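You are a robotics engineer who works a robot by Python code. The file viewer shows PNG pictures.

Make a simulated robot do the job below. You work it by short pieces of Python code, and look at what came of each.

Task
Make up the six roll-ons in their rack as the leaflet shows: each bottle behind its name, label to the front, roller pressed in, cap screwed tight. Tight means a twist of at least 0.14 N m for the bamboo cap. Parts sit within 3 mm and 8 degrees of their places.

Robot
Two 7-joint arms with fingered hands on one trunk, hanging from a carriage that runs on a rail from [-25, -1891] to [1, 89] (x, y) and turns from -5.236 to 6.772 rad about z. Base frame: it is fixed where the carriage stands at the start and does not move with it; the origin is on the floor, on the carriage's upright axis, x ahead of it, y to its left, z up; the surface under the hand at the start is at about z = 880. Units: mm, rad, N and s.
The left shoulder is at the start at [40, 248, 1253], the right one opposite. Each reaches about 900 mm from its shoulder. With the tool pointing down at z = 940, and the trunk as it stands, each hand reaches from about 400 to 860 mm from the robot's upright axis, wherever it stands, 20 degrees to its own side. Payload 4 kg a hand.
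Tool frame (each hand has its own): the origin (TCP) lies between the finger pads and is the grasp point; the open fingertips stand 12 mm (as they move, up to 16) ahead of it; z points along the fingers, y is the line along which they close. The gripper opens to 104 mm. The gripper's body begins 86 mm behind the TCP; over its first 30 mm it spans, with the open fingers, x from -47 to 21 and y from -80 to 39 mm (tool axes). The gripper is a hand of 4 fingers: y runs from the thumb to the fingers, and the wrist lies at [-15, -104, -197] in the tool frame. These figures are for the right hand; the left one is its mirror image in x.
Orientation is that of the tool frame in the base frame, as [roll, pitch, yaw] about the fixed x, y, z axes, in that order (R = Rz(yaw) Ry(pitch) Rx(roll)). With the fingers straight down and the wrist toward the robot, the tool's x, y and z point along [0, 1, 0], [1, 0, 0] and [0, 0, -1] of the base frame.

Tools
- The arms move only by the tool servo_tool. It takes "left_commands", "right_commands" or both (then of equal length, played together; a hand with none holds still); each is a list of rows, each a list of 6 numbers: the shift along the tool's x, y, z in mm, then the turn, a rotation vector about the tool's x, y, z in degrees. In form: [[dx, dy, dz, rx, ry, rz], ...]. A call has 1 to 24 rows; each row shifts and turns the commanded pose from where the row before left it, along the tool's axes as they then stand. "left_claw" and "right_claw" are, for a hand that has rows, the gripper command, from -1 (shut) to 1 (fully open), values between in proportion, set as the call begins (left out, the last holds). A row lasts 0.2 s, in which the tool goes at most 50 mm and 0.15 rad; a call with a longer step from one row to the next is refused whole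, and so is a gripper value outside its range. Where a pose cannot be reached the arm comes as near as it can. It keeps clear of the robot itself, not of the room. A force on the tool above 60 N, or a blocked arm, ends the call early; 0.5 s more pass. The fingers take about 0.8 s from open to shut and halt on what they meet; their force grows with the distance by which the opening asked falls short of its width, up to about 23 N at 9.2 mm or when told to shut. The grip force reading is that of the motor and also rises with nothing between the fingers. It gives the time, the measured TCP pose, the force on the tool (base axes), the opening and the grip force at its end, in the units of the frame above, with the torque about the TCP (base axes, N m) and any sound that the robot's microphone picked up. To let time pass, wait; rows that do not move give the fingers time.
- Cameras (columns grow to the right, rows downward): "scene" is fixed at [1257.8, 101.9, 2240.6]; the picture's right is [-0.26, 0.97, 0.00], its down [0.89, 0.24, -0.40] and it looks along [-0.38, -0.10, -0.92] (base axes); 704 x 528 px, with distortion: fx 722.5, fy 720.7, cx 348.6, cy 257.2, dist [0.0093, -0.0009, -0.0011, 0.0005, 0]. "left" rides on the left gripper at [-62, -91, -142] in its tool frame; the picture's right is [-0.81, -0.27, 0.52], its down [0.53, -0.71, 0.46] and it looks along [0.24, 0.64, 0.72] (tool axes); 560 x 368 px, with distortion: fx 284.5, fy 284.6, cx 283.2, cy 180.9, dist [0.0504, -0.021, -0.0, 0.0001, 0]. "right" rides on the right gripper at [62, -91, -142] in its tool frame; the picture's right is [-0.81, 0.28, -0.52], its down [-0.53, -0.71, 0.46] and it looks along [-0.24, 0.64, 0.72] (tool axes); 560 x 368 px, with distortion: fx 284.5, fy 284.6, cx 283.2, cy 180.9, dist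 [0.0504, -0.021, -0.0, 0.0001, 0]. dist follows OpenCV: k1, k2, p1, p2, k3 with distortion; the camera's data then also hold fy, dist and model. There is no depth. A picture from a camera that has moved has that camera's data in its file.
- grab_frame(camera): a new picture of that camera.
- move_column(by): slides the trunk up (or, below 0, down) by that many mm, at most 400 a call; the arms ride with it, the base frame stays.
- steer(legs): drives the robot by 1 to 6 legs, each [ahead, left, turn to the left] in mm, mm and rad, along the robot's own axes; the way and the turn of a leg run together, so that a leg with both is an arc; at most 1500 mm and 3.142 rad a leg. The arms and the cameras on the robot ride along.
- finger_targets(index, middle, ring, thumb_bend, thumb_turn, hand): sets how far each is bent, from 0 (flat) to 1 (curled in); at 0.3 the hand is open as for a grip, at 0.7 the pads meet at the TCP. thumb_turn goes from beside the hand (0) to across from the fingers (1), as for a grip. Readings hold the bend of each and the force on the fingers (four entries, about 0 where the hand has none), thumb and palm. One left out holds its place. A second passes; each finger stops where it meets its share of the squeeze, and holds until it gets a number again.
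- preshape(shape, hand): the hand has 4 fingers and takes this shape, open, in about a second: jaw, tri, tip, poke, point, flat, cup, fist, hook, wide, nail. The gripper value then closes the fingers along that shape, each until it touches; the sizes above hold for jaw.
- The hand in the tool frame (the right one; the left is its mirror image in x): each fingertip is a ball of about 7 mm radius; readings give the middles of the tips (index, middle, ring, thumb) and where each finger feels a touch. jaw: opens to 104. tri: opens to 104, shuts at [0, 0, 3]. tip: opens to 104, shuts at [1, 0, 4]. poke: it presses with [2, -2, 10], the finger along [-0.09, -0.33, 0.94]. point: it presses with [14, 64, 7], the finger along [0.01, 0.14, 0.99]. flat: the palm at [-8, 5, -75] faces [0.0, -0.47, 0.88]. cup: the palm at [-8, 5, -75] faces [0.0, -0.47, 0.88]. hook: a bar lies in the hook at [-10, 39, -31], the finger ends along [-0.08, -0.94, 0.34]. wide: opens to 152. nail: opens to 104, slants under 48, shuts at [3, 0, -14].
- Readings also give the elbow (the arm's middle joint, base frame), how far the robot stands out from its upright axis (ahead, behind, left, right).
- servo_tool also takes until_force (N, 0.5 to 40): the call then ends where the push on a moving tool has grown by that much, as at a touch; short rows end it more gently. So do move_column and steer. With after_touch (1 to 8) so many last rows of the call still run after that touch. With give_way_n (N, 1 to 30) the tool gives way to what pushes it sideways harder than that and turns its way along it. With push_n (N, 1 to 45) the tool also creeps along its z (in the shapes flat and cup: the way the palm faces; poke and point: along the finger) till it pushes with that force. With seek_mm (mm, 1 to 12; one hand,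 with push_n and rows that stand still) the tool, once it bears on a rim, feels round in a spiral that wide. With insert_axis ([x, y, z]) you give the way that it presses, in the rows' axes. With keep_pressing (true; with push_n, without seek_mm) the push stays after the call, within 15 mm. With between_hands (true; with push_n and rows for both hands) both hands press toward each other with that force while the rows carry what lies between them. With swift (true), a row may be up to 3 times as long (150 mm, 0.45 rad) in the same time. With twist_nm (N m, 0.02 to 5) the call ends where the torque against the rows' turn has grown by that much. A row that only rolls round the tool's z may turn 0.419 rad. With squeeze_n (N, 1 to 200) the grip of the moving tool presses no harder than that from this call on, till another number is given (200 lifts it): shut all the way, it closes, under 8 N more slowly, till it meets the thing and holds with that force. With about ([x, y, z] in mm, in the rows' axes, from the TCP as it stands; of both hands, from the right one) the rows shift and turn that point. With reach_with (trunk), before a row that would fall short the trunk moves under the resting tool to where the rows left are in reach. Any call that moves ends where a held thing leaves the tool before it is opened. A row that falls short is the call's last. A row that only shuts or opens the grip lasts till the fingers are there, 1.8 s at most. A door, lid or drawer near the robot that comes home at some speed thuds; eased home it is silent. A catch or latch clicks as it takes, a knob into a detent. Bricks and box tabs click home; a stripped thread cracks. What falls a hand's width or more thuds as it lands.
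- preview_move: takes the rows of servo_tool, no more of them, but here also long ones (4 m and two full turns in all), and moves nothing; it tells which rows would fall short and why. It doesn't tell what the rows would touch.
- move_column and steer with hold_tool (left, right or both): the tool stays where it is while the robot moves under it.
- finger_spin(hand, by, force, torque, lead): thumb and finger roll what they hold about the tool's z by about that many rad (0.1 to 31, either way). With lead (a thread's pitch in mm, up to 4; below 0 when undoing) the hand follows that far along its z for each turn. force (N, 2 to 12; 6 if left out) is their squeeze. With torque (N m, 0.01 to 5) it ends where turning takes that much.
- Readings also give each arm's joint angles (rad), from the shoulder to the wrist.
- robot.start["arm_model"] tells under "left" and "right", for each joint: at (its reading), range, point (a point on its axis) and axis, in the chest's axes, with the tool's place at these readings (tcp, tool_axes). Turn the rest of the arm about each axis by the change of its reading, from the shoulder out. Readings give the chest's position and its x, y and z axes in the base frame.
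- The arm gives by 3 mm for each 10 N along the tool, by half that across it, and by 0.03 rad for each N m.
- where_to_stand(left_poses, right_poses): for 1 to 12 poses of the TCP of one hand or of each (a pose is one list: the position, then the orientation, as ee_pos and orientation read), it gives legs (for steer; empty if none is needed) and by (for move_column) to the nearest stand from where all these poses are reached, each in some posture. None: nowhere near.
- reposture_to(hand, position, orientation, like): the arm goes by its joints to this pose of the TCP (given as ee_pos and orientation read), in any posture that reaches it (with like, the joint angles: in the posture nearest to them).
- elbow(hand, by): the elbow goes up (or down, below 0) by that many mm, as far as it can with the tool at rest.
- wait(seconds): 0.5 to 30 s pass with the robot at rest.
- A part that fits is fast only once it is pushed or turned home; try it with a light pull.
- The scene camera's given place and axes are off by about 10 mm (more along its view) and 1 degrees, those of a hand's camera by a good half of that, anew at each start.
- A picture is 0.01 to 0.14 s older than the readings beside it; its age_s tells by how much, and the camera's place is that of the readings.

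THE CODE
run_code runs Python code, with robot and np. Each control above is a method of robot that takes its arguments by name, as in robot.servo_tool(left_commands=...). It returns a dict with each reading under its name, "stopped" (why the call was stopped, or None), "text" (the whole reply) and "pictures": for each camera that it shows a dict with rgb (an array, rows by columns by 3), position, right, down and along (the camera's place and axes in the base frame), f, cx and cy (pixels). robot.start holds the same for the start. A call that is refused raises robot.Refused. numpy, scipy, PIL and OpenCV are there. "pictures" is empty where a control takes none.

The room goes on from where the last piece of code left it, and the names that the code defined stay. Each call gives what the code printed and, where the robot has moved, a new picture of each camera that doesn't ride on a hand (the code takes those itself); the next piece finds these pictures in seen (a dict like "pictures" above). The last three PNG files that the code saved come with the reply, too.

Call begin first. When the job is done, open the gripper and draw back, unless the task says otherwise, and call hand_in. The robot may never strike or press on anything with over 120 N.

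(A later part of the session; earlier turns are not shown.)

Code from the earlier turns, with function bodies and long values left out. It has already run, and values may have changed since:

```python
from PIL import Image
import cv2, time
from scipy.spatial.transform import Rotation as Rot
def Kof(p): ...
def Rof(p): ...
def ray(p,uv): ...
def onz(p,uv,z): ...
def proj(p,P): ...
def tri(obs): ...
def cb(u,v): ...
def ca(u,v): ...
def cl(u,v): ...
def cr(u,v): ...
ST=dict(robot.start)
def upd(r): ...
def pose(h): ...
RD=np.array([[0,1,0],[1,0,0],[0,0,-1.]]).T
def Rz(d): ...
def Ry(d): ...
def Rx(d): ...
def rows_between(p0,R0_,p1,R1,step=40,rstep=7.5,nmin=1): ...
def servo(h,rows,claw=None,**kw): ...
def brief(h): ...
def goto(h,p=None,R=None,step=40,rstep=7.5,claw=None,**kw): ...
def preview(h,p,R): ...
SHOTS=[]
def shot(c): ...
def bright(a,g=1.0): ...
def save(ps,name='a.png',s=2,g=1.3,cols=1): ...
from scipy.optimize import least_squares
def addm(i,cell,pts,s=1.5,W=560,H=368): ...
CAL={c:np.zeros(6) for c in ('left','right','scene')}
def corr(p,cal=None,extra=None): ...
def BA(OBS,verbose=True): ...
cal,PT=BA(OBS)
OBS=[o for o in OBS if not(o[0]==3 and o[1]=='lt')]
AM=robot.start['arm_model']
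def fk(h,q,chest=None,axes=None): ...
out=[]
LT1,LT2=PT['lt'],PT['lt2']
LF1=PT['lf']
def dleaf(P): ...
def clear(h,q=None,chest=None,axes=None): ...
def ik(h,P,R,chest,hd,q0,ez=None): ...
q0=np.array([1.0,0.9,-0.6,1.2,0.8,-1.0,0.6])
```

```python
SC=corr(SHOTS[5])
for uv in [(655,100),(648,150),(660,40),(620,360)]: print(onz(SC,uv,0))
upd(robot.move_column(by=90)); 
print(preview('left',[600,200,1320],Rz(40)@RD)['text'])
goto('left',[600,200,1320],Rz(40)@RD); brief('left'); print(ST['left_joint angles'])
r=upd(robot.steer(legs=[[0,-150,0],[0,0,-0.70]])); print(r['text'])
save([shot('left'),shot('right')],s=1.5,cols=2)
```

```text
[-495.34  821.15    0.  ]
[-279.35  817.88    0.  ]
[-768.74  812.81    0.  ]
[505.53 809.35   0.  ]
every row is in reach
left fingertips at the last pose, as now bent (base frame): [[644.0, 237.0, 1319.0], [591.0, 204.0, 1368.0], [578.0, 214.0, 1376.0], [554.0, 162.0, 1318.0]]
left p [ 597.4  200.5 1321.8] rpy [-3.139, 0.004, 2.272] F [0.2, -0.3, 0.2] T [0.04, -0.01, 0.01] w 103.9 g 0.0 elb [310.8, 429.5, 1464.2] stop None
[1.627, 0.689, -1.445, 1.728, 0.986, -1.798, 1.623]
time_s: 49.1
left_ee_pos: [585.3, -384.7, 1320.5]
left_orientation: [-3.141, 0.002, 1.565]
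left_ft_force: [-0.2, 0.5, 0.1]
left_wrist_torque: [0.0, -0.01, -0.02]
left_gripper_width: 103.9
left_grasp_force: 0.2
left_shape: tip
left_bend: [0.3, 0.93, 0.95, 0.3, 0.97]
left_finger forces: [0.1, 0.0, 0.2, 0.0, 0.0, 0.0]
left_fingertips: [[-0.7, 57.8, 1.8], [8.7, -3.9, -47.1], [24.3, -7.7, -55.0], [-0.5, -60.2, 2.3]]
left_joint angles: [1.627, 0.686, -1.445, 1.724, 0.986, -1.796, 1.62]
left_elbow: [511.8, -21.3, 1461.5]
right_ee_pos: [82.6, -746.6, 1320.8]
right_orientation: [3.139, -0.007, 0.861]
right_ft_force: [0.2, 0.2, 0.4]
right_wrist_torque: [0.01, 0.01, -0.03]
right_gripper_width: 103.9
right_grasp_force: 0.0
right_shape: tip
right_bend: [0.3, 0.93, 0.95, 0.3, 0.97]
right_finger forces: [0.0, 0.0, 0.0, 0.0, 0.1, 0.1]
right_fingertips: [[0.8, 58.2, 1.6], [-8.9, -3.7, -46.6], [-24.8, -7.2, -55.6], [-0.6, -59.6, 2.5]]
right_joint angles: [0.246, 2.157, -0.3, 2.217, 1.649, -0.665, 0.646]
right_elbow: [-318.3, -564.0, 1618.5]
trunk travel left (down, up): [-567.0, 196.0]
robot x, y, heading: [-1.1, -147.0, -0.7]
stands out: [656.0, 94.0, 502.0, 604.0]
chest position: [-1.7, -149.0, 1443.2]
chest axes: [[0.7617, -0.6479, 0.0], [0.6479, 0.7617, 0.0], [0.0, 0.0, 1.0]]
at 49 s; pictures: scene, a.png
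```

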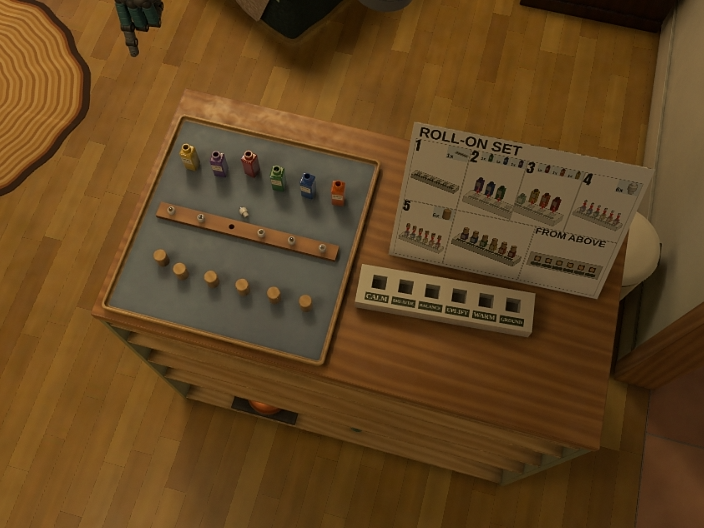

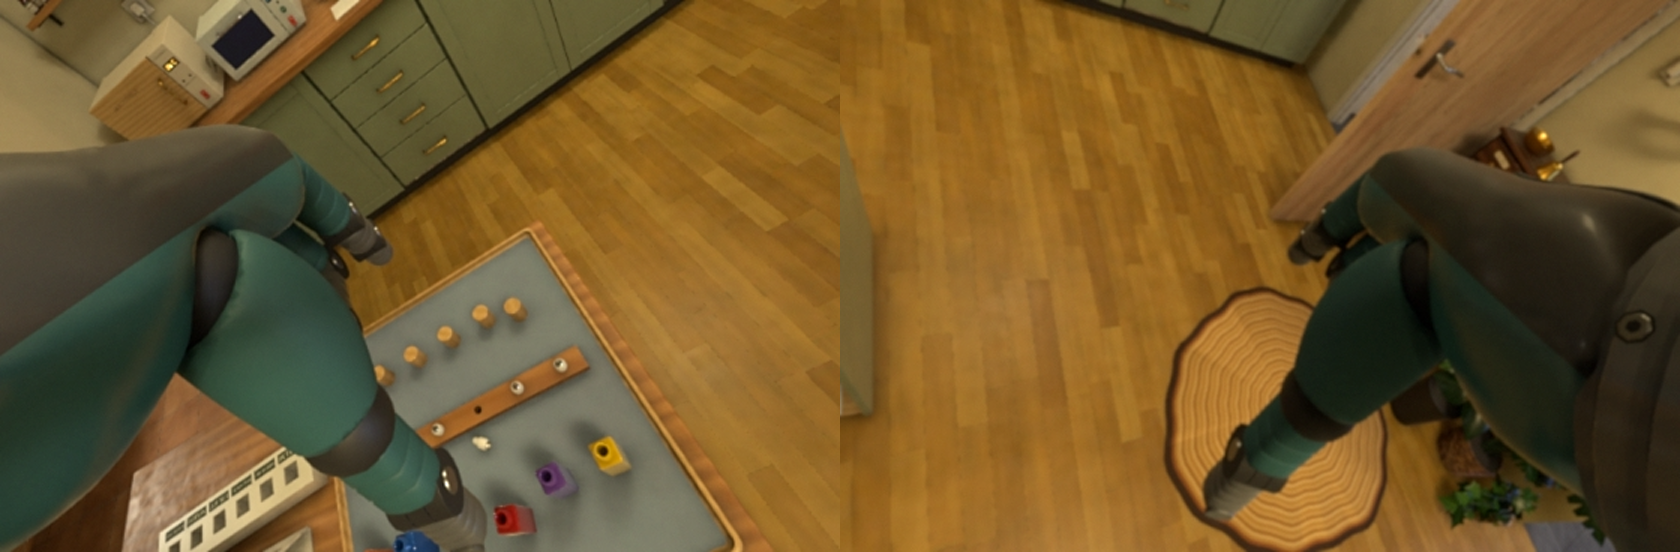

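```python
def views(h,lst,wait=0.5):
    out=[]
    for P,R in lst:
        pv=preview(h,P,R)['text'].split('\n')[0]
        if 'every' in pv:
            goto(h,P,R); upd(robot.wait(seconds=wait)); p=shot(h); out.append(p); print(p['id'],pose(h)[0],np.array(ST[h+'_joint angles']),clear(h))
        else: print(pv)
    return out
out=views('left',[([620,-250,1080],RD),([620,-120,1060],Rz(10)@RD),([740,-130,1050],Rz(15)@Ry(10)@RD),([720,-200,1030],Rz(-40)@Ry(15)@RD),([700,-200,1020],Rz(-80)@RD),([700,-330,1020],Rz(-80)@RD)])
save(out,cols=2,s=1.5)
```

```text
24 [ 618.2 -247.3 1083.2] [ 1.25  1.05 -1.66  1.91  0.64 -1.37  1.77] [247, 220, 301, 301]
25 [ 620.  -125.  1058.6] [ 1.14  1.35 -1.67  2.05  0.56 -1.3   1.89] [270, 182, 185, 183]
26 [ 743.2 -127.7 1050.2] [ 1.27  1.17 -1.66  1.5   0.96 -1.13  1.53] [256, 193, 243, 243]
27 [ 720.  -198.9 1028.7] [ 1.24  1.06 -1.65  1.36  1.31 -0.82  0.43] [242, 192, 274, 277]
28 [ 699.2 -198.2 1020.7] [ 1.02  1.15 -1.45  1.35  1.94 -0.62 -0.81] [228, 153, 222, 233]
29 [ 698.6 -331.4 1022.5] [ 1.15  0.84 -1.52  1.15  1.78 -0.63 -0.59] [207, 187, 324, 345]
at 62 s; pictures: scene, a.png
```

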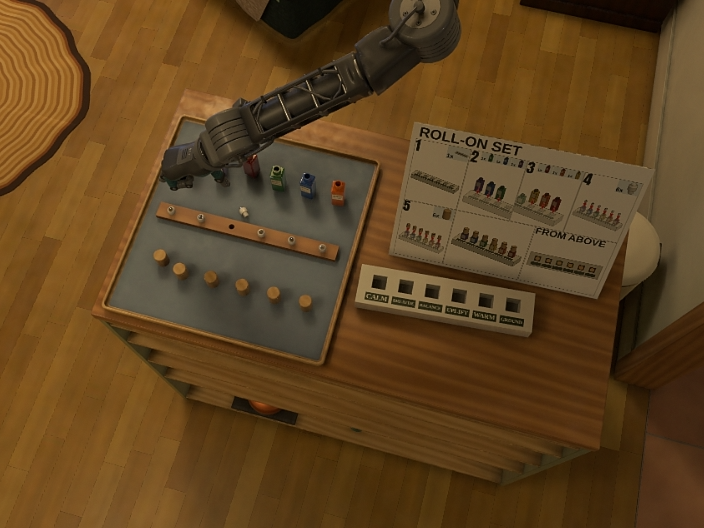

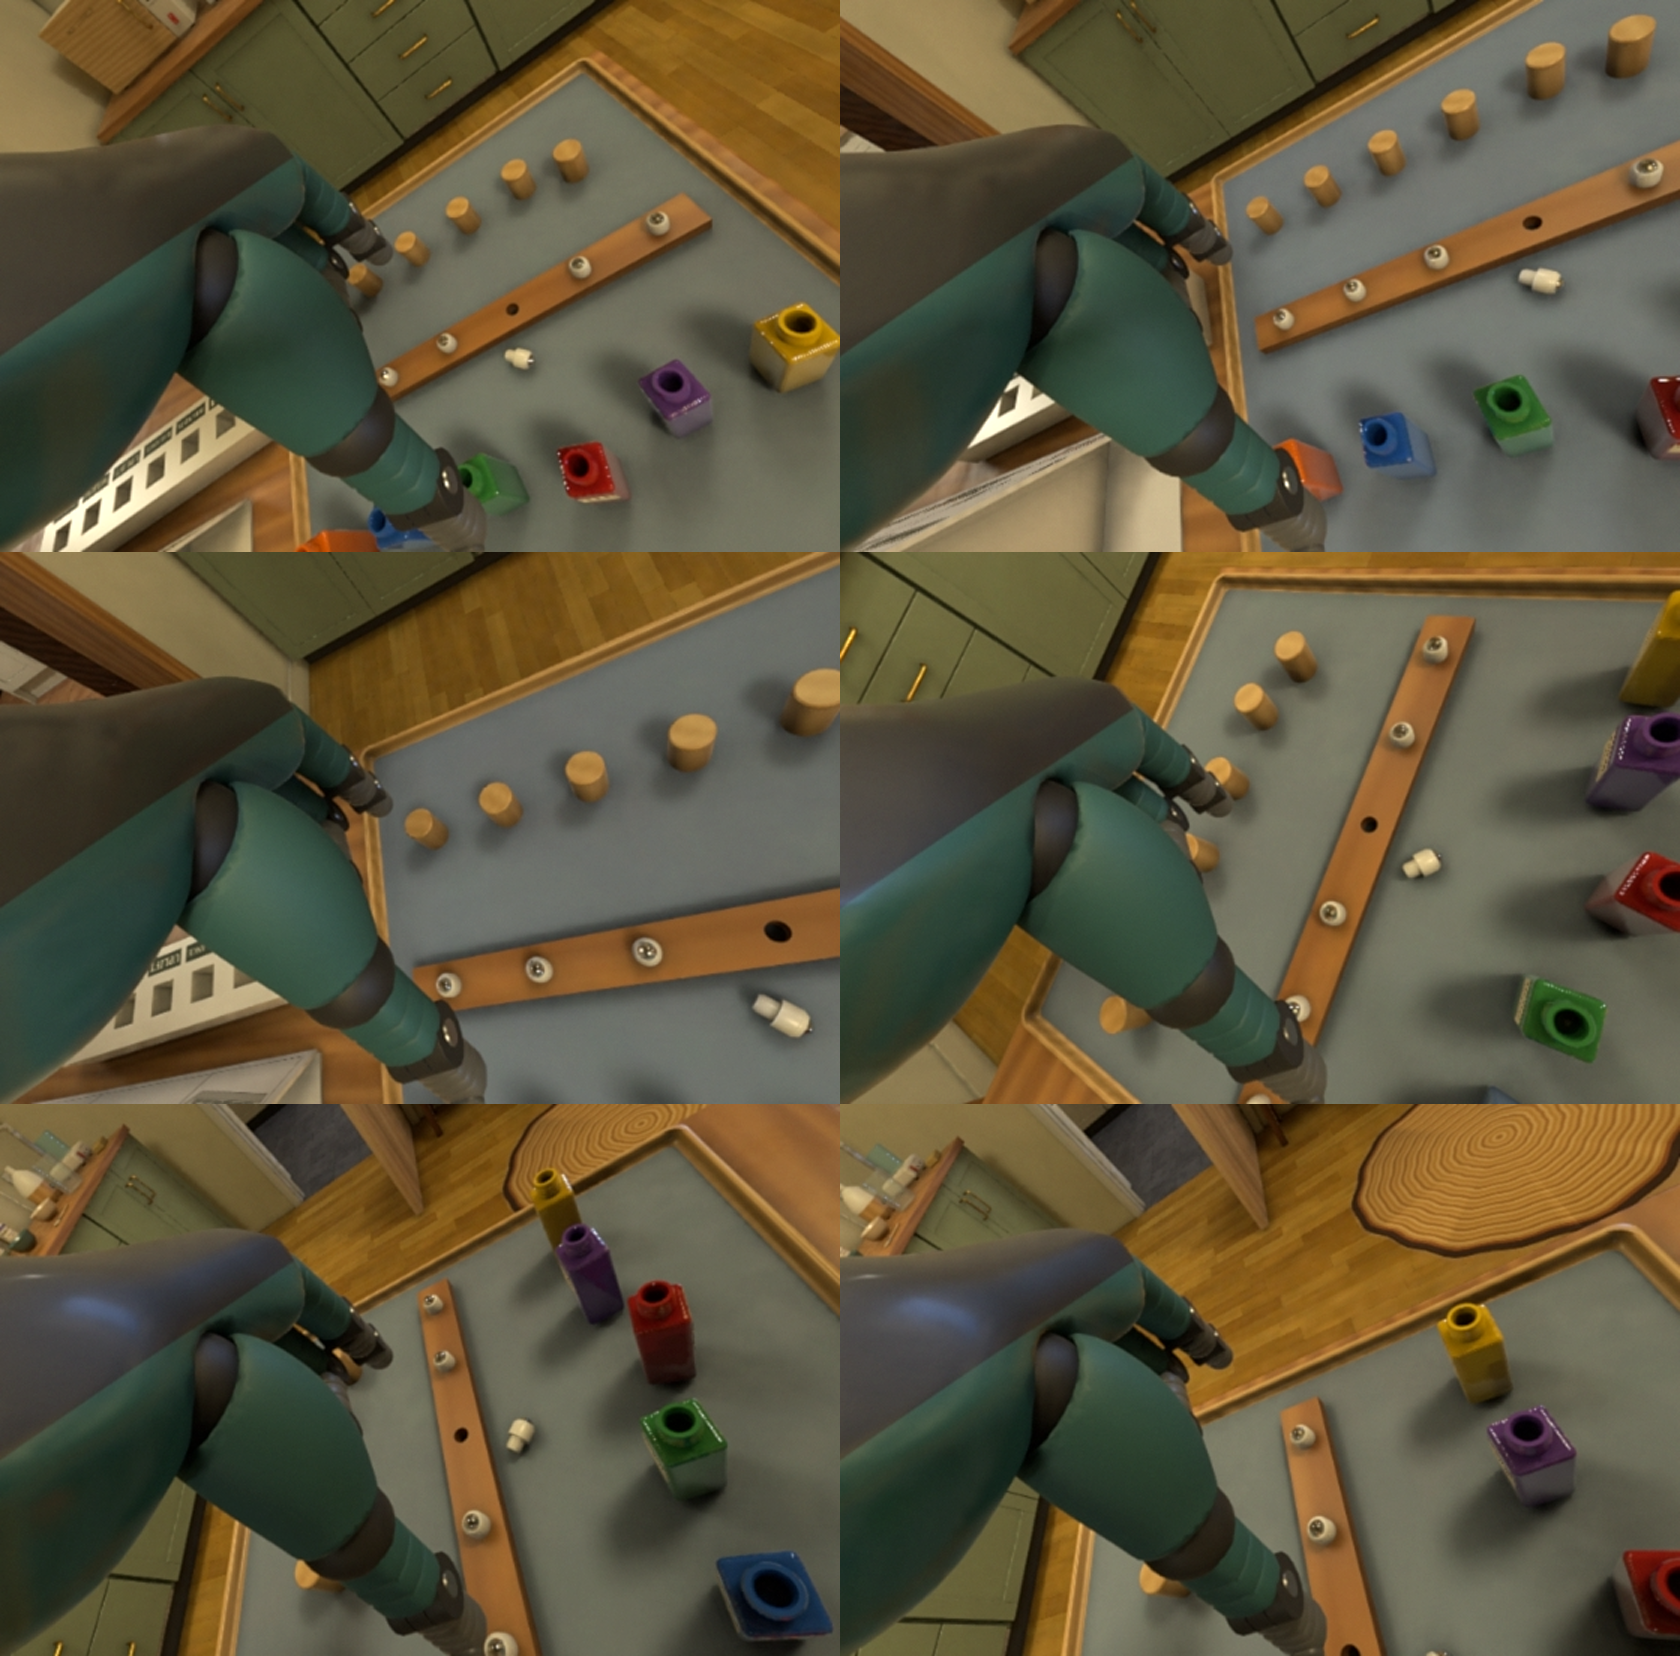

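```python
addm(24,(0,0),dict(yellow=(800,320),purple=(671,381),red=(578,465),hole=(512,309),c1=(568,149),c2=(514,170),c3=(458,208),c4=(406,242)))
addm(25,(1,0),dict(green=(1506,400),blue=(1378,435),hole=(1532,223),c1=(1633,29),c2=(1546,56),c3=(1458,101),c4=(1382,141),c5=(1318,177),c6=(1260,207)))
addm(26,(0,1),dict(hole=(778,931),c3=(693,730),c4=(585,767),c5=(496,797),c6=(421,822),lf=(320,1051)))
addm(27,(1,1),dict(hole=(1369,824),green=(1570,1022),c1=(1290,645),c2=(1249,697),c6=(1115,1015)))
addm(28,(0,2),dict(yellow=(546,1177),purple=(577,1233),red=(655,1294),green=(679,1418),blue=(777,1585),hole=(461,1435)))
addm(29,(1,2),dict(yellow=(1465,1317),purple=(1528,1426)))
cal,PT=BA(OBS); CAL.update(cal)
for n in PT: print(n,PT[n])
out=views('left',[([790,-330,990],Rz(-90)@Rx(0)@RD),([800,-200,990],Rz(-90)@Ry(10)@RD),([810,-120,990],Rz(-100)@Ry(15)@RD)])
save(out,cols=1,s=2)
```

```text
0 rms 0.31 [ 0.15 -0.07 -0.19 -0.04  0.11 -0.09] []
1 rms 0.57 [ 0.25  0.2  -0.55  0.02 -0.05  0.08] [('lf', [0.1, -1.6])]
3 rms 0.32 [ 0.12 -0.03  0.68  0.03 -0.   -0.13] []
4 rms 0.36 [ 0.3  -0.   -0.07  0.    0.09 -0.02] []
5 rms 0.19 [ 0.01 -0.01  0.   -0.01  0.    0.  ] []
6 rms 0.62 [ 0.27  0.58 -0.97 -0.04  0.03  0.04] [('blue', [0.0, 1.2]), ('h1', [-1.5, -1.5])]
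7 rms 0.37 [ 0.08 -0.53  0.69  0.06  0.04  0.03] []
8 rms 0.55 [-0.01 -0.18  0.17 -0.01  0.05  0.07] [('c4', [0.0, 1.2])]
9 rms 0.34 [-1.16 -0.17  0.19  0.03 -0.1  -0.01] []
10 rms 0.56 [-0.61 -0.08  0.01 -0.1  -0.17  0.03] [('green', [-1.8, -0.2])]
11 rms 0.59 [-0.23  0.01 -0.56 -0.03 -0.08 -0.04] [('blue', [-1.3, -0.0]), ('green', [1.5, 0.3])]
12 rms 0.56 [ 0.31 -0.11  0.05  0.03  0.09 -0.09] []
13 rms 0.11 [ 0.19 -0.01  0.04  0.01  0.04 -0.02] []
14 rms 0.36 [ 0.01  0.38  0.14 -0.02 -0.02 -0.01] []
15 rms 0.51 [-0.2   0.04  0.29  0.02 -0.01 -0.06] []
16 rms 0.42 [ 0.14 -0.2  -0.07  0.03  0.04 -0.07] [('lf', [1.3, 0.5])]
17 rms 0.29 [ 0.02 -0.07  0.05  0.02  0.01  0.  ] []
18 rms 0.26 [ 0.13  0.01 -0.61  0.05  0.06  0.06] []
24 rms 0.43 [-0.2   0.27  0.71 -0.01 -0.19  0.08] []
25 rms 0.55 [-0.14 -0.32  0.36 -0.08 -0.16  0.  ] [('blue', [-1.4, -0.2])]
26 rms 0.52 [-0.36 -0.23  0.03  0.03 -0.14  0.01] []
27 rms 0.44 [ 0.23  0.26 -0.15 -0.05  0.07  0.04] [('c6', [-0.1, -1.3])]
28 rms 0.39 [-0.3   0.38 -0.14  0.01  0.01  0.03] []
29 rms 0.34 [ 0.14  0.07 -0.27  0.    0.04  0.  ] []
left [ 1.35  2.53  8.57 -0.03  0.83 -0.21] [0.85 0.78 0.93 0.12 0.1  0.1 ]
right [ 0.58  2.25 -9.64 -0.21 -0.34  0.16] [0.9  0.85 0.9  0.11 0.12 0.11]
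scene [  8.16 -12.05   6.17  -1.84   0.5    0.7 ] [7.28 8.52 3.09 0.36 0.3  0.16]
blue [ 602.65 -138.05  959.84]
c1 [ 823.05 -379.68  916.29]
c2 [ 840.2  -332.75  916.65]
c3 [ 841.03 -268.72  917.13]
c4 [ 841.67 -204.8   917.49]
c5 [ 842.61 -141.19  916.83]
c6 [843.27 -77.43 916.96]
green [ 602.37 -201.96  959.49]
h1 [770.27  51.79 916.61]
h2 [766.76 103.7  917.33]
h3 [763.48 155.94 917.13]
h4 [759.56 207.39 916.35]
h5 [756.01 259.52 916.44]
h6 [752.06 311.91 915.64]
hole [ 721.48 -267.14  897.48]
lb [504.79  50.26 881.19]
lf [695.96  54.75 884.05]
lt [ 543.98   51.6  1143.9 ]
lt2 [ 537.39  469.08 1146.44]
orange [603.76 -73.9  959.05]
purple [ 600.26 -330.23  958.38]
red [ 583.32 -266.77  958.21]
rk_fr [821.57  15.1  913.83]
yellow [ 599.67 -394.16  958.23]
left hand would fall short: row 2 (row 2: the arm is stretched; short by 30.0 mm and 0.052 rad; the last pose is in reach with the trunk moved by -100.0 mm; with reach_with the robot looks for a place from which the rows are in reach)
left hand would fall short: row 3 (row 3: the arm is stretched; short by 16.0 mm and 0.017 rad; the last pose is in reach with the trunk moved by -50.0 mm; with reach_with the robot looks for a place from which the rows are in reach)
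left hand would fall short: row 5 (row 5: the arm is stretched; short by 28.0 mm and 0.052 rad; the last pose is in reach with the trunk moved by -50.0 mm; with reach_with the robot looks for a place from which the rows are in reach)
Traceback (most recent call last):
  File "code12", line 11, in <module>
    save(out,cols=1,s=2)
    ~~~~^^^^^^^^^^^^^^^^
  File "code3", line 51, in save
    Image.fromarray(np.vstack([np.hstack(ims[i:i+cols]) for i in range(0,len(ims),cols)])).save(name)
                    ~~~~~~~~~^^^^^^^^^^^^^^^^^^^^^^^^^^^^^^^^^^^^^^^^^^^^^^^^^^^^^^^^^^^^
ValueError: need at least one array to concatenate
at 62 s; pictures: scene
```

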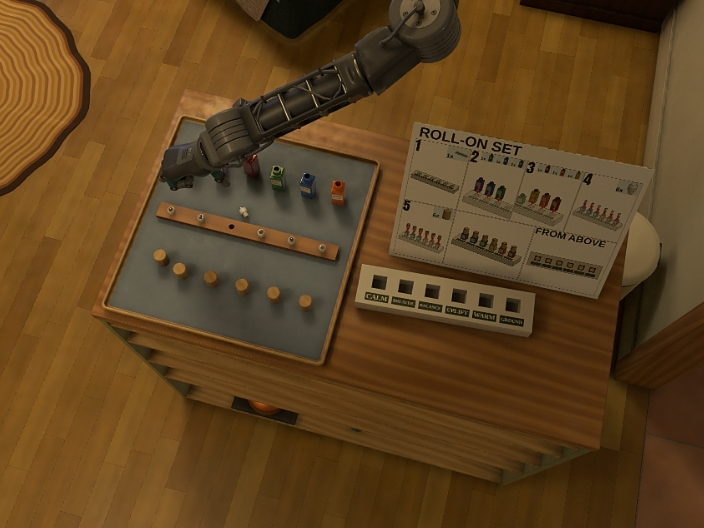

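```python
def drive(y=None,hd=None,**kw):
    x0,y0,h0=ST['robot x, y, heading']; legs=[]
    if y is not None:
        d=np.array([0.0131*(y-y0),y-y0]); c,s=np.cos(h0),np.sin(h0)
        legs.append([float(c*d[0]+s*d[1]),float(-s*d[0]+c*d[1]),0.0])
    if hd is not None: legs.append([0,0,float(np.radians(hd)-h0)])
    r=upd(robot.steer(legs=legs,**kw)); print('drive',ST['robot x, y, heading'],ST['chest position'],r['stopped']); return r
goto('left',[700,-330,1060],Rz(-80)@RD)
drive(-330,-55,hold_tool='left'); brief('left')
upd(robot.move_column(by=-50,hold_tool='left')); brief('left')
out=views('left',[([790,-360,1000],Rz(-90)@Rx(0)@RD),([800,-230,1000],Rz(-90)@Ry(10)@RD),([810,-140,1000],Rz(-95)@Ry(15)@RD)])
save(out,cols=1,s=2)
```

```text
drive [-3.5, -335.1, -0.968] [-4.6, -331.6, 1444.2] None
left p [ 699.7 -332.9 1057.8] rpy [-3.141, -0.002, 0.176] F [0.6, -0.1, 0.2] T [-0.02, 0.0, -0.05] w 103.9 g 0.0 elb [484.1, -27.4, 1455.2] stop None
left p [ 699.8 -332.4 1058.2] rpy [-3.139, -0.002, 0.176] F [-0.3, 0.4, -0.9] T [0.0, 0.0, 0.04] w 103.9 g 0.2 elb [472.2, -14.1, 1418.8] stop None
30 [ 791.2 -362.2  998.2] [ 0.96  1.39 -1.44  1.04  2.44 -0.86 -1.4 ] [258, 255, 397, 411]
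31 [ 799.1 -229.4  999.2] [ 0.88  1.52 -1.44  1.    2.4  -0.98 -1.48] [257, 238, 339, 335]
32 [ 810.4 -139.1 1001.5] [ 0.82  1.53 -1.45  0.83  2.44 -1.1  -1.69] [256, 226, 302, 281]
at 77 s; pictures: scene
```

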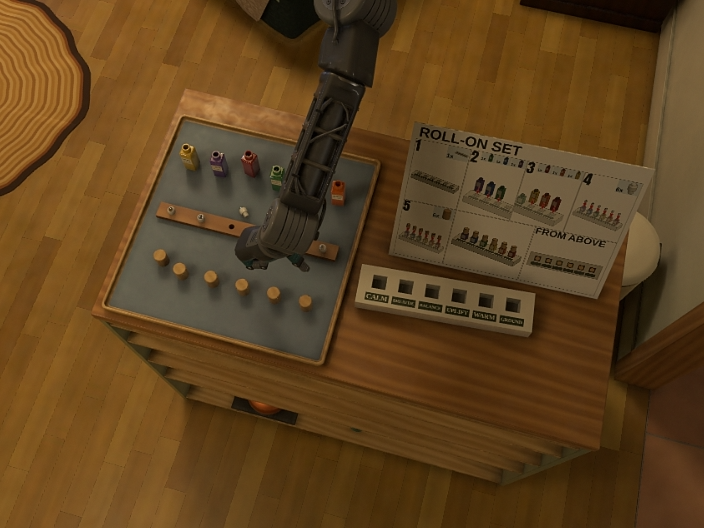

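```python
save(out,cols=2,s=1.5)
```

```text
at 77 s; pictures: a.png
```

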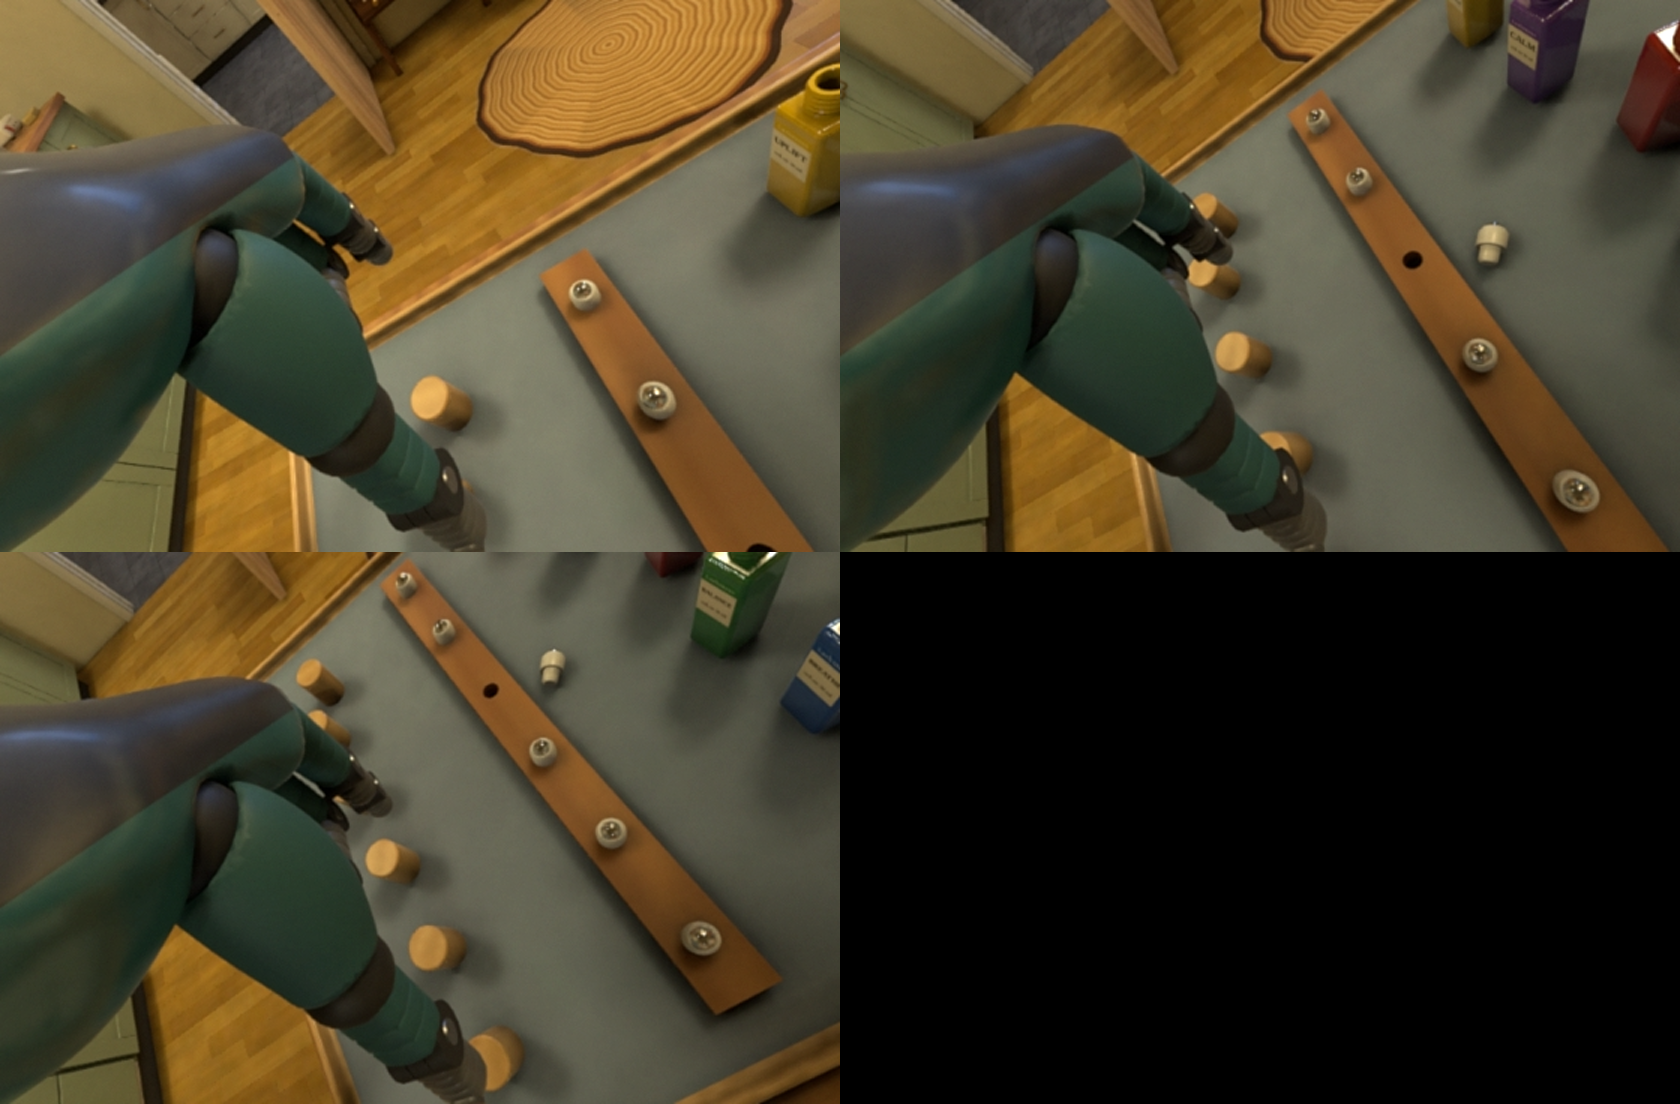

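```python
def ortho(p,c,half=25,s=8,g=1.4,grid=5,Rm=None):
    q=corr(p); n=int(2*half*s); a=(np.arange(n)+.5)/s-half
    U,V=np.meshgrid(a,a)   # right=+y, down=+x
    ex,ey=(np.array([0,1.,0]),np.array([1.,0,0])) if Rm is None else Rm
    P=np.array(c)+U[...,None]*ex+V[...,None]*ey
    uv=proj(q,P.reshape(-1,3)).reshape(n,n,2).astype(np.float32)
    im=cv2.remap(bright(p['rgb'],g),uv[...,0],uv[...,1],cv2.INTER_CUBIC)
    if grid:
        for i in np.arange(-(half//grid)*grid,half+.1,grid):
            for j in np.arange(-(half//grid)*grid,half+.1,grid):
                cv2.circle(im,(int((i+half)*s),int((j+half)*s)),2 if (i==0 and j==0) else 1,(255,0,255) if (i==0 or j==0) else (0,255,255),-1)
    cv2.putText(im,str(p['id']),(3,15),0,.5,(255,255,255),1)
    return im
def mosaic(ims,cols,name='a.png'):
    ims=list(ims)
    while len(ims)%cols: ims.append(np.zeros_like(ims[0]))
    Image.fromarray(np.vstack([np.hstack(ims[i:i+cols]) for i in range(0,len(ims),cols)])).save(name)
ims=[]
for n,ids in dict(purple=(24,28,29,18),green=(25,27,28,18),red=(24,27,28,18),yellow=(24,29,28,18)).items():
    for i in ids: ims.append(ortho(SHOTS[i],[*PT[n][:2],948]))
mosaic(ims,4)
def crop(p,box,s=6,g=1.4):
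    return cv2.resize(bright(p['rgb'],g)[box[1]:box[3],box[0]:box[2]],None,fx=s,fy=s,interpolation=cv2.INTER_CUBIC)
mosaic([crop(SHOTS[30],(470,30,560,150)),crop(SHOTS[26],(470,240,560,360)),crop(SHOTS[31],(390,120,480,240))],3,'b.png')
```

```text
at 77 s; pictures: a.png, b.png
```

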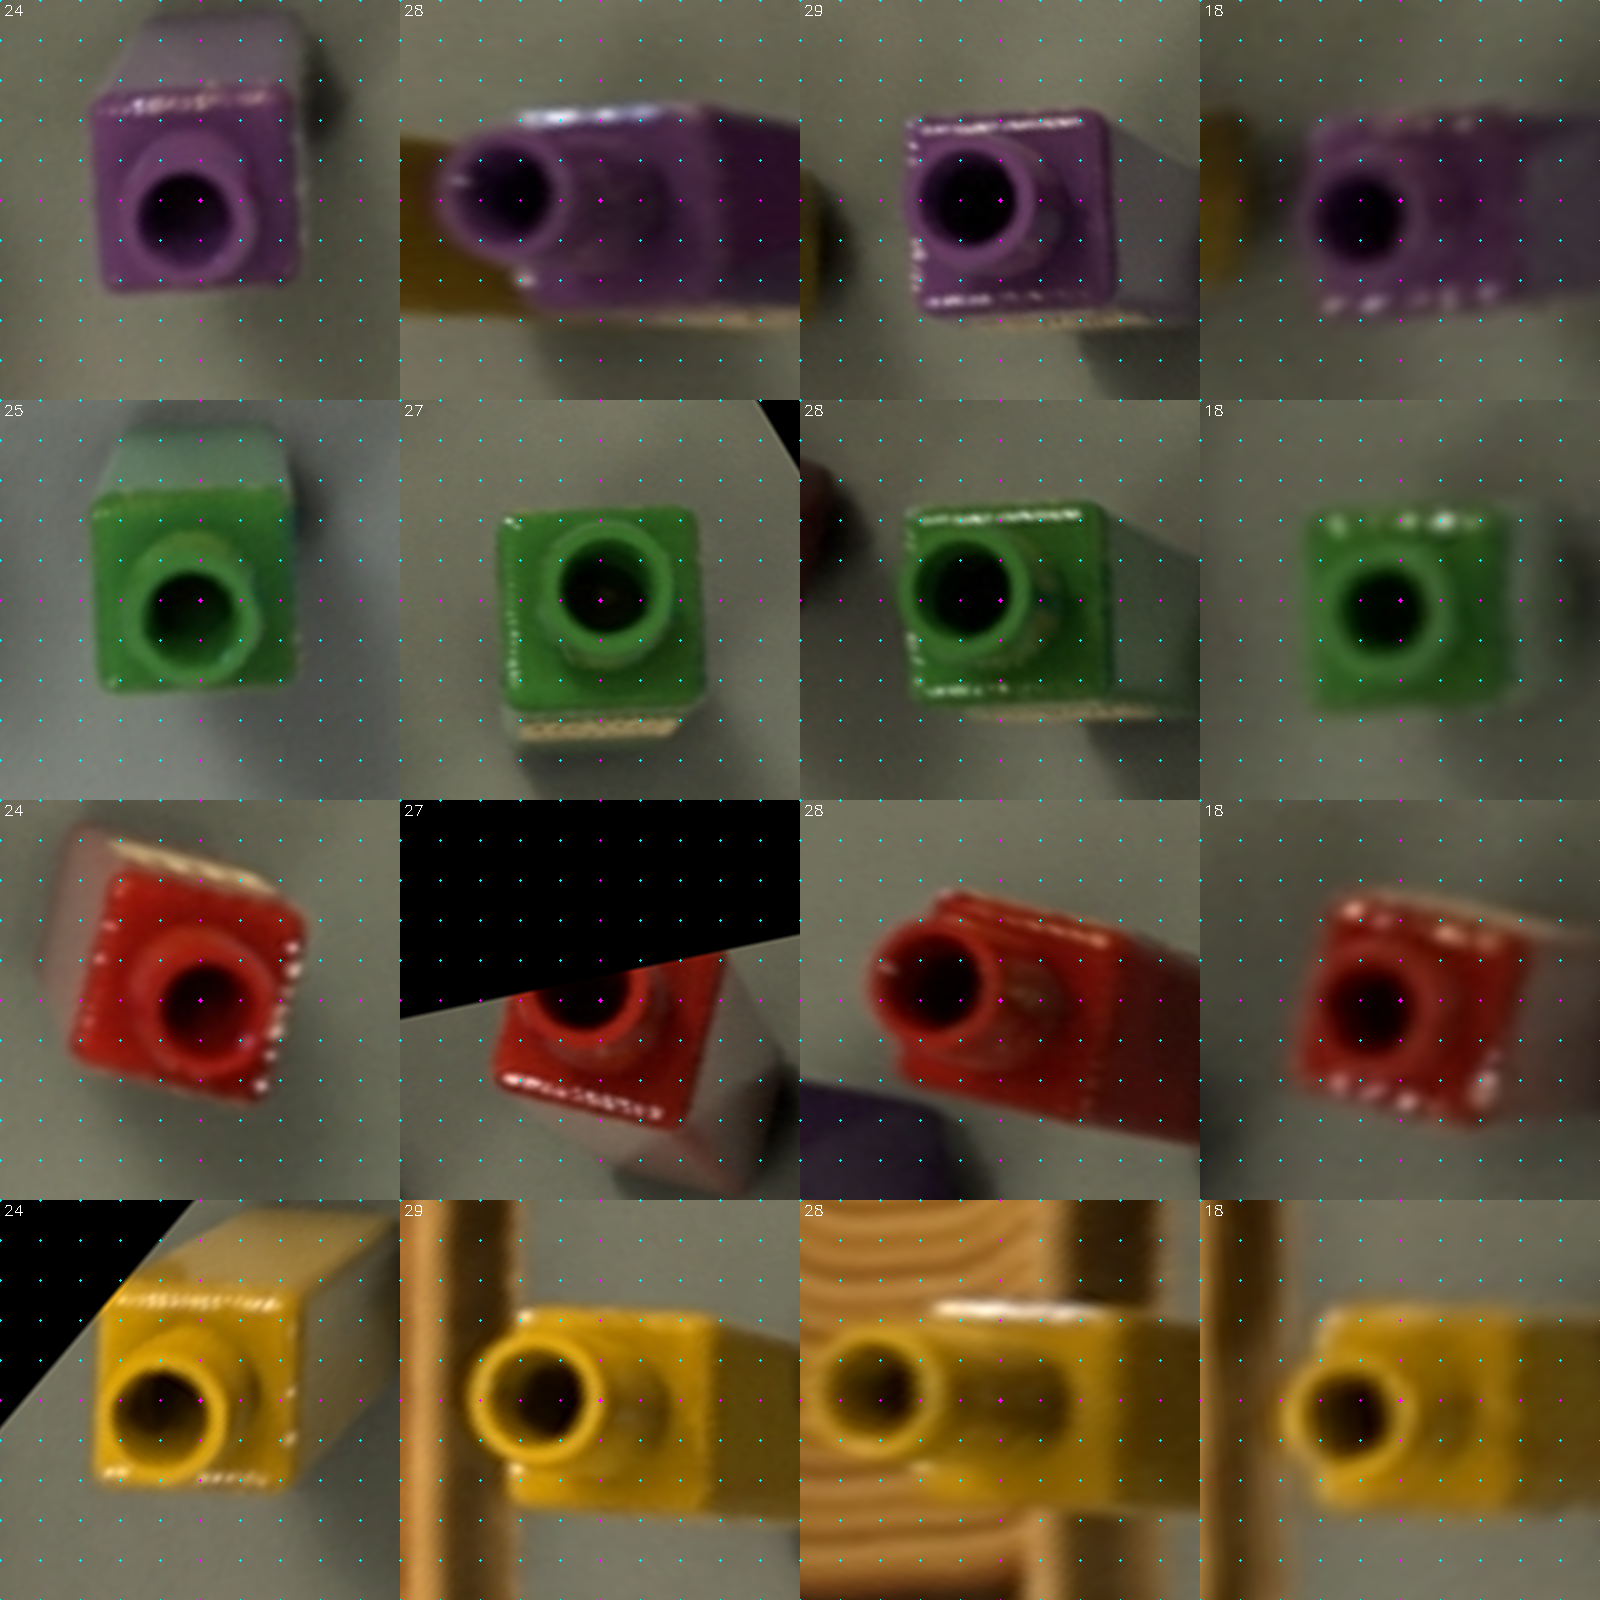

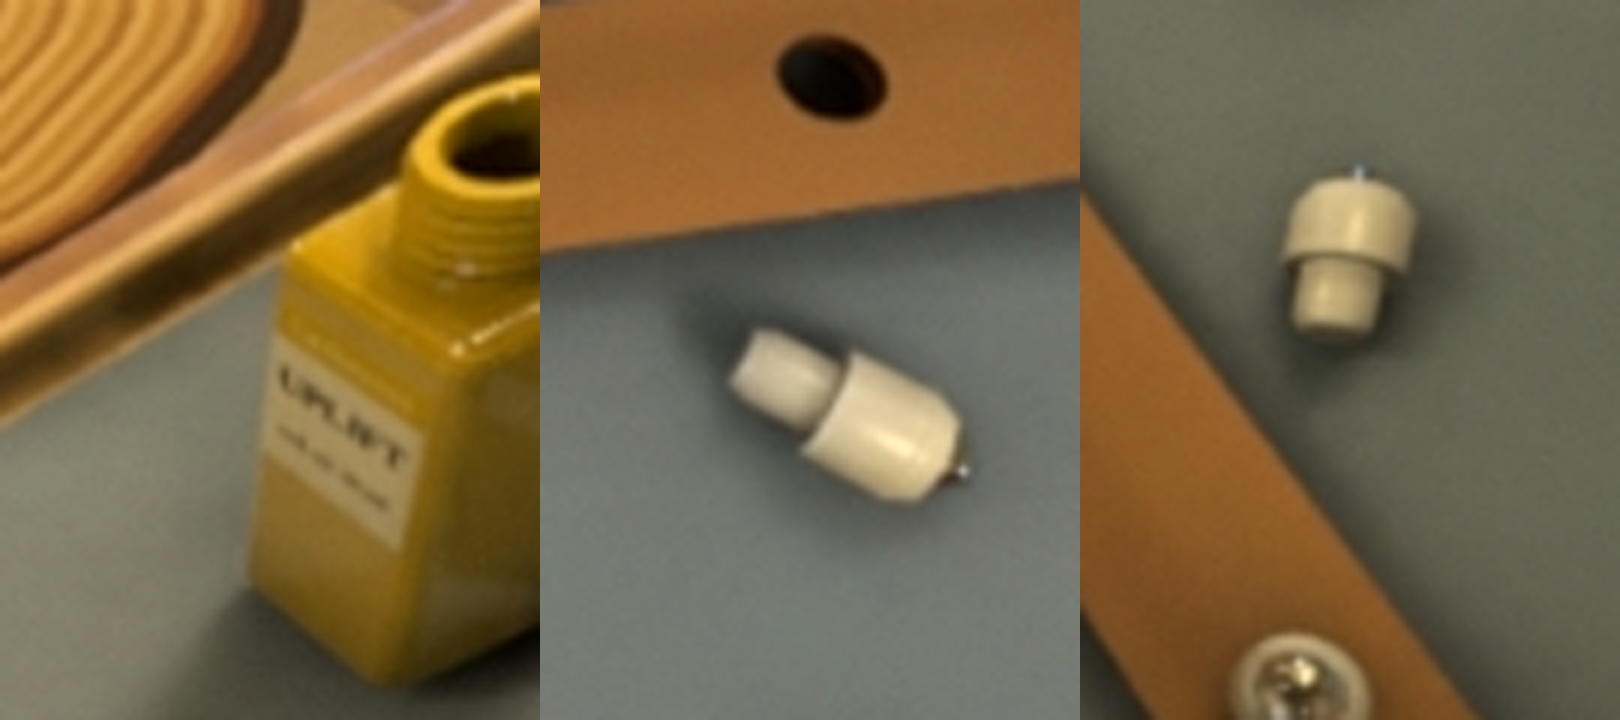

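```python
goto('left',[770,-200,1110],Rz(-30)@RD); goto('left',[760,-200,1110],Rz(14)@RD)
upd(robot.move_column(by=60,hold_tool='left')); brief('left'); print(ST['chest position'],ST['left_joint angles'])
drive(hd=-42,hold_tool='left'); brief('left'); print(clear('left'))
r=upd(robot.preshape(shape='tri',hand='left')); print(ST['left_fingertips'],ST['left_gripper_width'])
drive(40); brief('left'); print(clear('left'),ST['left_joint angles'])
out=views('left',[([770,200,1090],Rz(4)@RD),([770,100,1040],Rz(4)@RD)])
save(out,cols=2,s=1.5)
```

```text
left p [ 758.9 -199.3 1109.8] rpy [-3.138, -0.002, 1.813] F [-0.5, -0.7, 0.0] T [-0.01, -0.05, -0.03] w 103.9 g 0.0 elb [464.1, -19.2, 1534.0] stop None
[-4.2, -331.2, 1453.9] [0.508, 1.922, -1.21, 1.848, 0.846, -0.778, 1.772]
drive [-6.5, -332.0, -0.736] [-4.1, -331.3, 1453.9] None
left p [ 759.9 -201.9 1109.9] rpy [-3.135, -0.002, 1.815] F [-0.3, 0.0, 0.0] T [0.03, 0.01, 0.01] w 103.9 g 0.1 elb [438.4, 38.0, 1424.5] stop None
[301, 261, 318, 318]
[[-9.0, 59.1, 2.4], [9.1, 52.0, 3.9], [24.3, -7.7, -55.0], [-0.5, -60.2, 2.3]] 98.1
drive [1.5, 42.1, -0.73] [1.0, 42.8, 1453.3] None
left p [ 764.4  177.2 1109.7] rpy [-3.135, 0.0, 1.821] F [0.3, 0.0, -0.7] T [-0.04, 0.03, -0.02] w 101.6 g 0.0 elb [441.7, 413.7, 1425.9] stop None
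[295, 199, 191, 191] [0.592, 1.508, -0.939, 1.717, 0.784, -1.079, 1.471]
33 [ 770.6  201.  1089.7] [ 0.53  1.57 -0.98  1.68  0.81 -0.83  1.33] [311, 186, 184, 185]
34 [ 770.8   99.9 1041.1] [ 0.59  1.25 -0.95  1.55  0.62 -1.01  1.36] [226, 142, 154, 159]
at 92 s; pictures: scene, a.png
```

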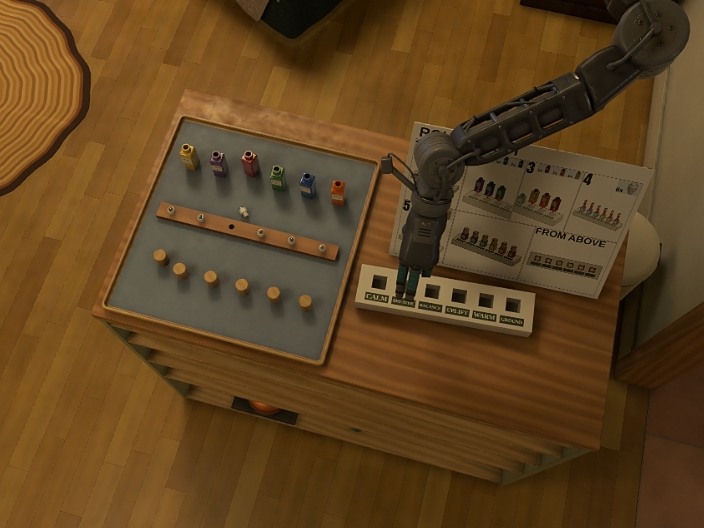

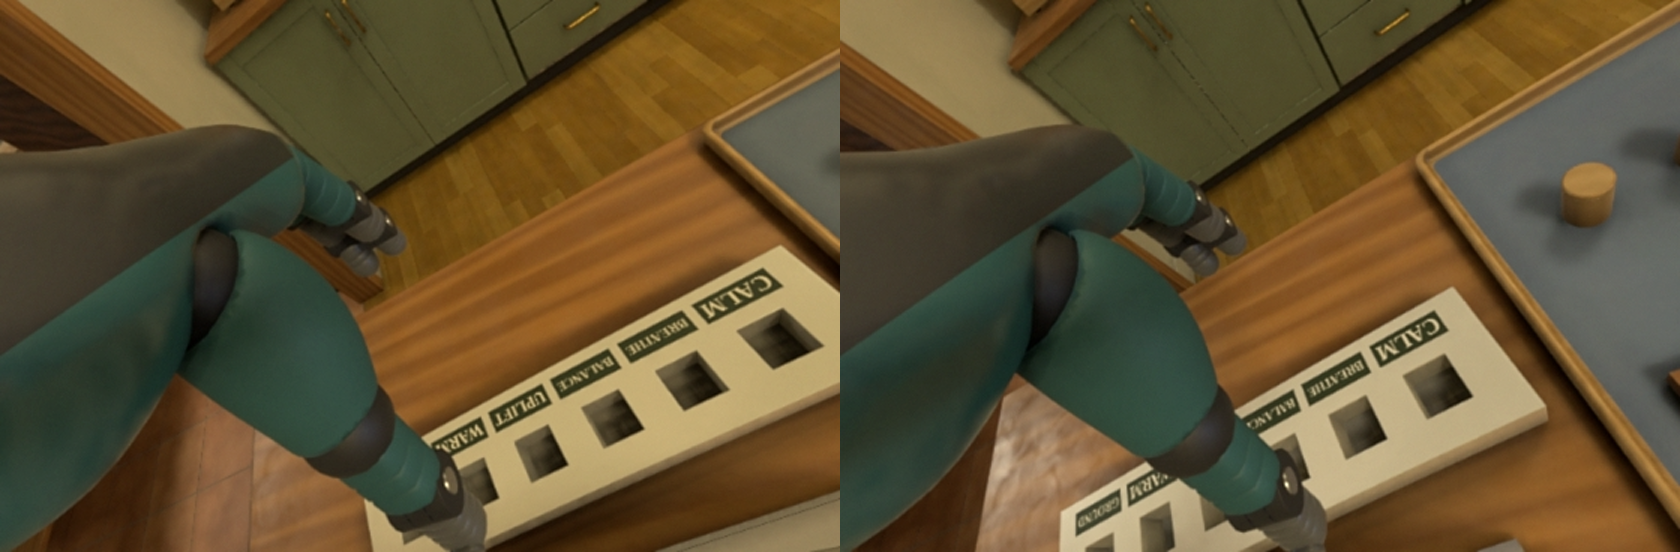

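```python
out=views('left',[([765,220,1040],Rz(4)@RD),([755,335,1040],Rz(4)@RD),([755,335,1000],Rz(4)@RD),([755,335,975],Rz(4)@RD),([765,210,975],Rz(4)@RD),([770,90,975],Rz(4)@RD)])
brief('left')
save(out,cols=2,s=1.5)
ims=[]
for n,ids in dict(h1=(33,34,35,40),h3=(33,35,36,39),h6=(17,36,37,38)).items():
    for i in ids: ims.append(ortho(SHOTS[i],[*PT[n][:2],915]))
mosaic(ims,4,'b.png')
```

```text
35 [ 763.8  219.2 1039.2] [ 0.42  1.54 -0.99  1.62  0.71 -0.72  1.43] [297, 144, 147, 152]
36 [ 755.3  336.3 1039.4] [ 0.3   1.74 -1.12  1.57  0.81 -0.39  1.44] [357, 143, 144, 148]
37 [ 755.9  335.9 1001.5] [ 0.31  1.64 -1.15  1.49  0.66 -0.38  1.56] [326, 116, 121, 127]
38 [754.  335.4 975.5] [ 0.3   1.58 -1.16  1.43  0.6  -0.36  1.59] [306, 101, 108, 115]
39 [763.5 206.8 974.4] [ 0.43  1.38 -1.05  1.48  0.59 -0.69  1.48] [250, 100, 114, 120]
40 [770.6  90.  973. ] [ 0.61  1.12 -1.06  1.39  0.54 -0.9   1.42] [198, 97, 120, 126]
left p [770.6  90.  973. ] rpy [-3.141, 0.001, 1.636] F [0.9, -0.5, -0.2] T [0.01, 0.01, 0.01] w 101.6 g 0.0 elb [464.6, 341.1, 1331.9] stop None
at 101 s; pictures: scene, a.png, b.png
```

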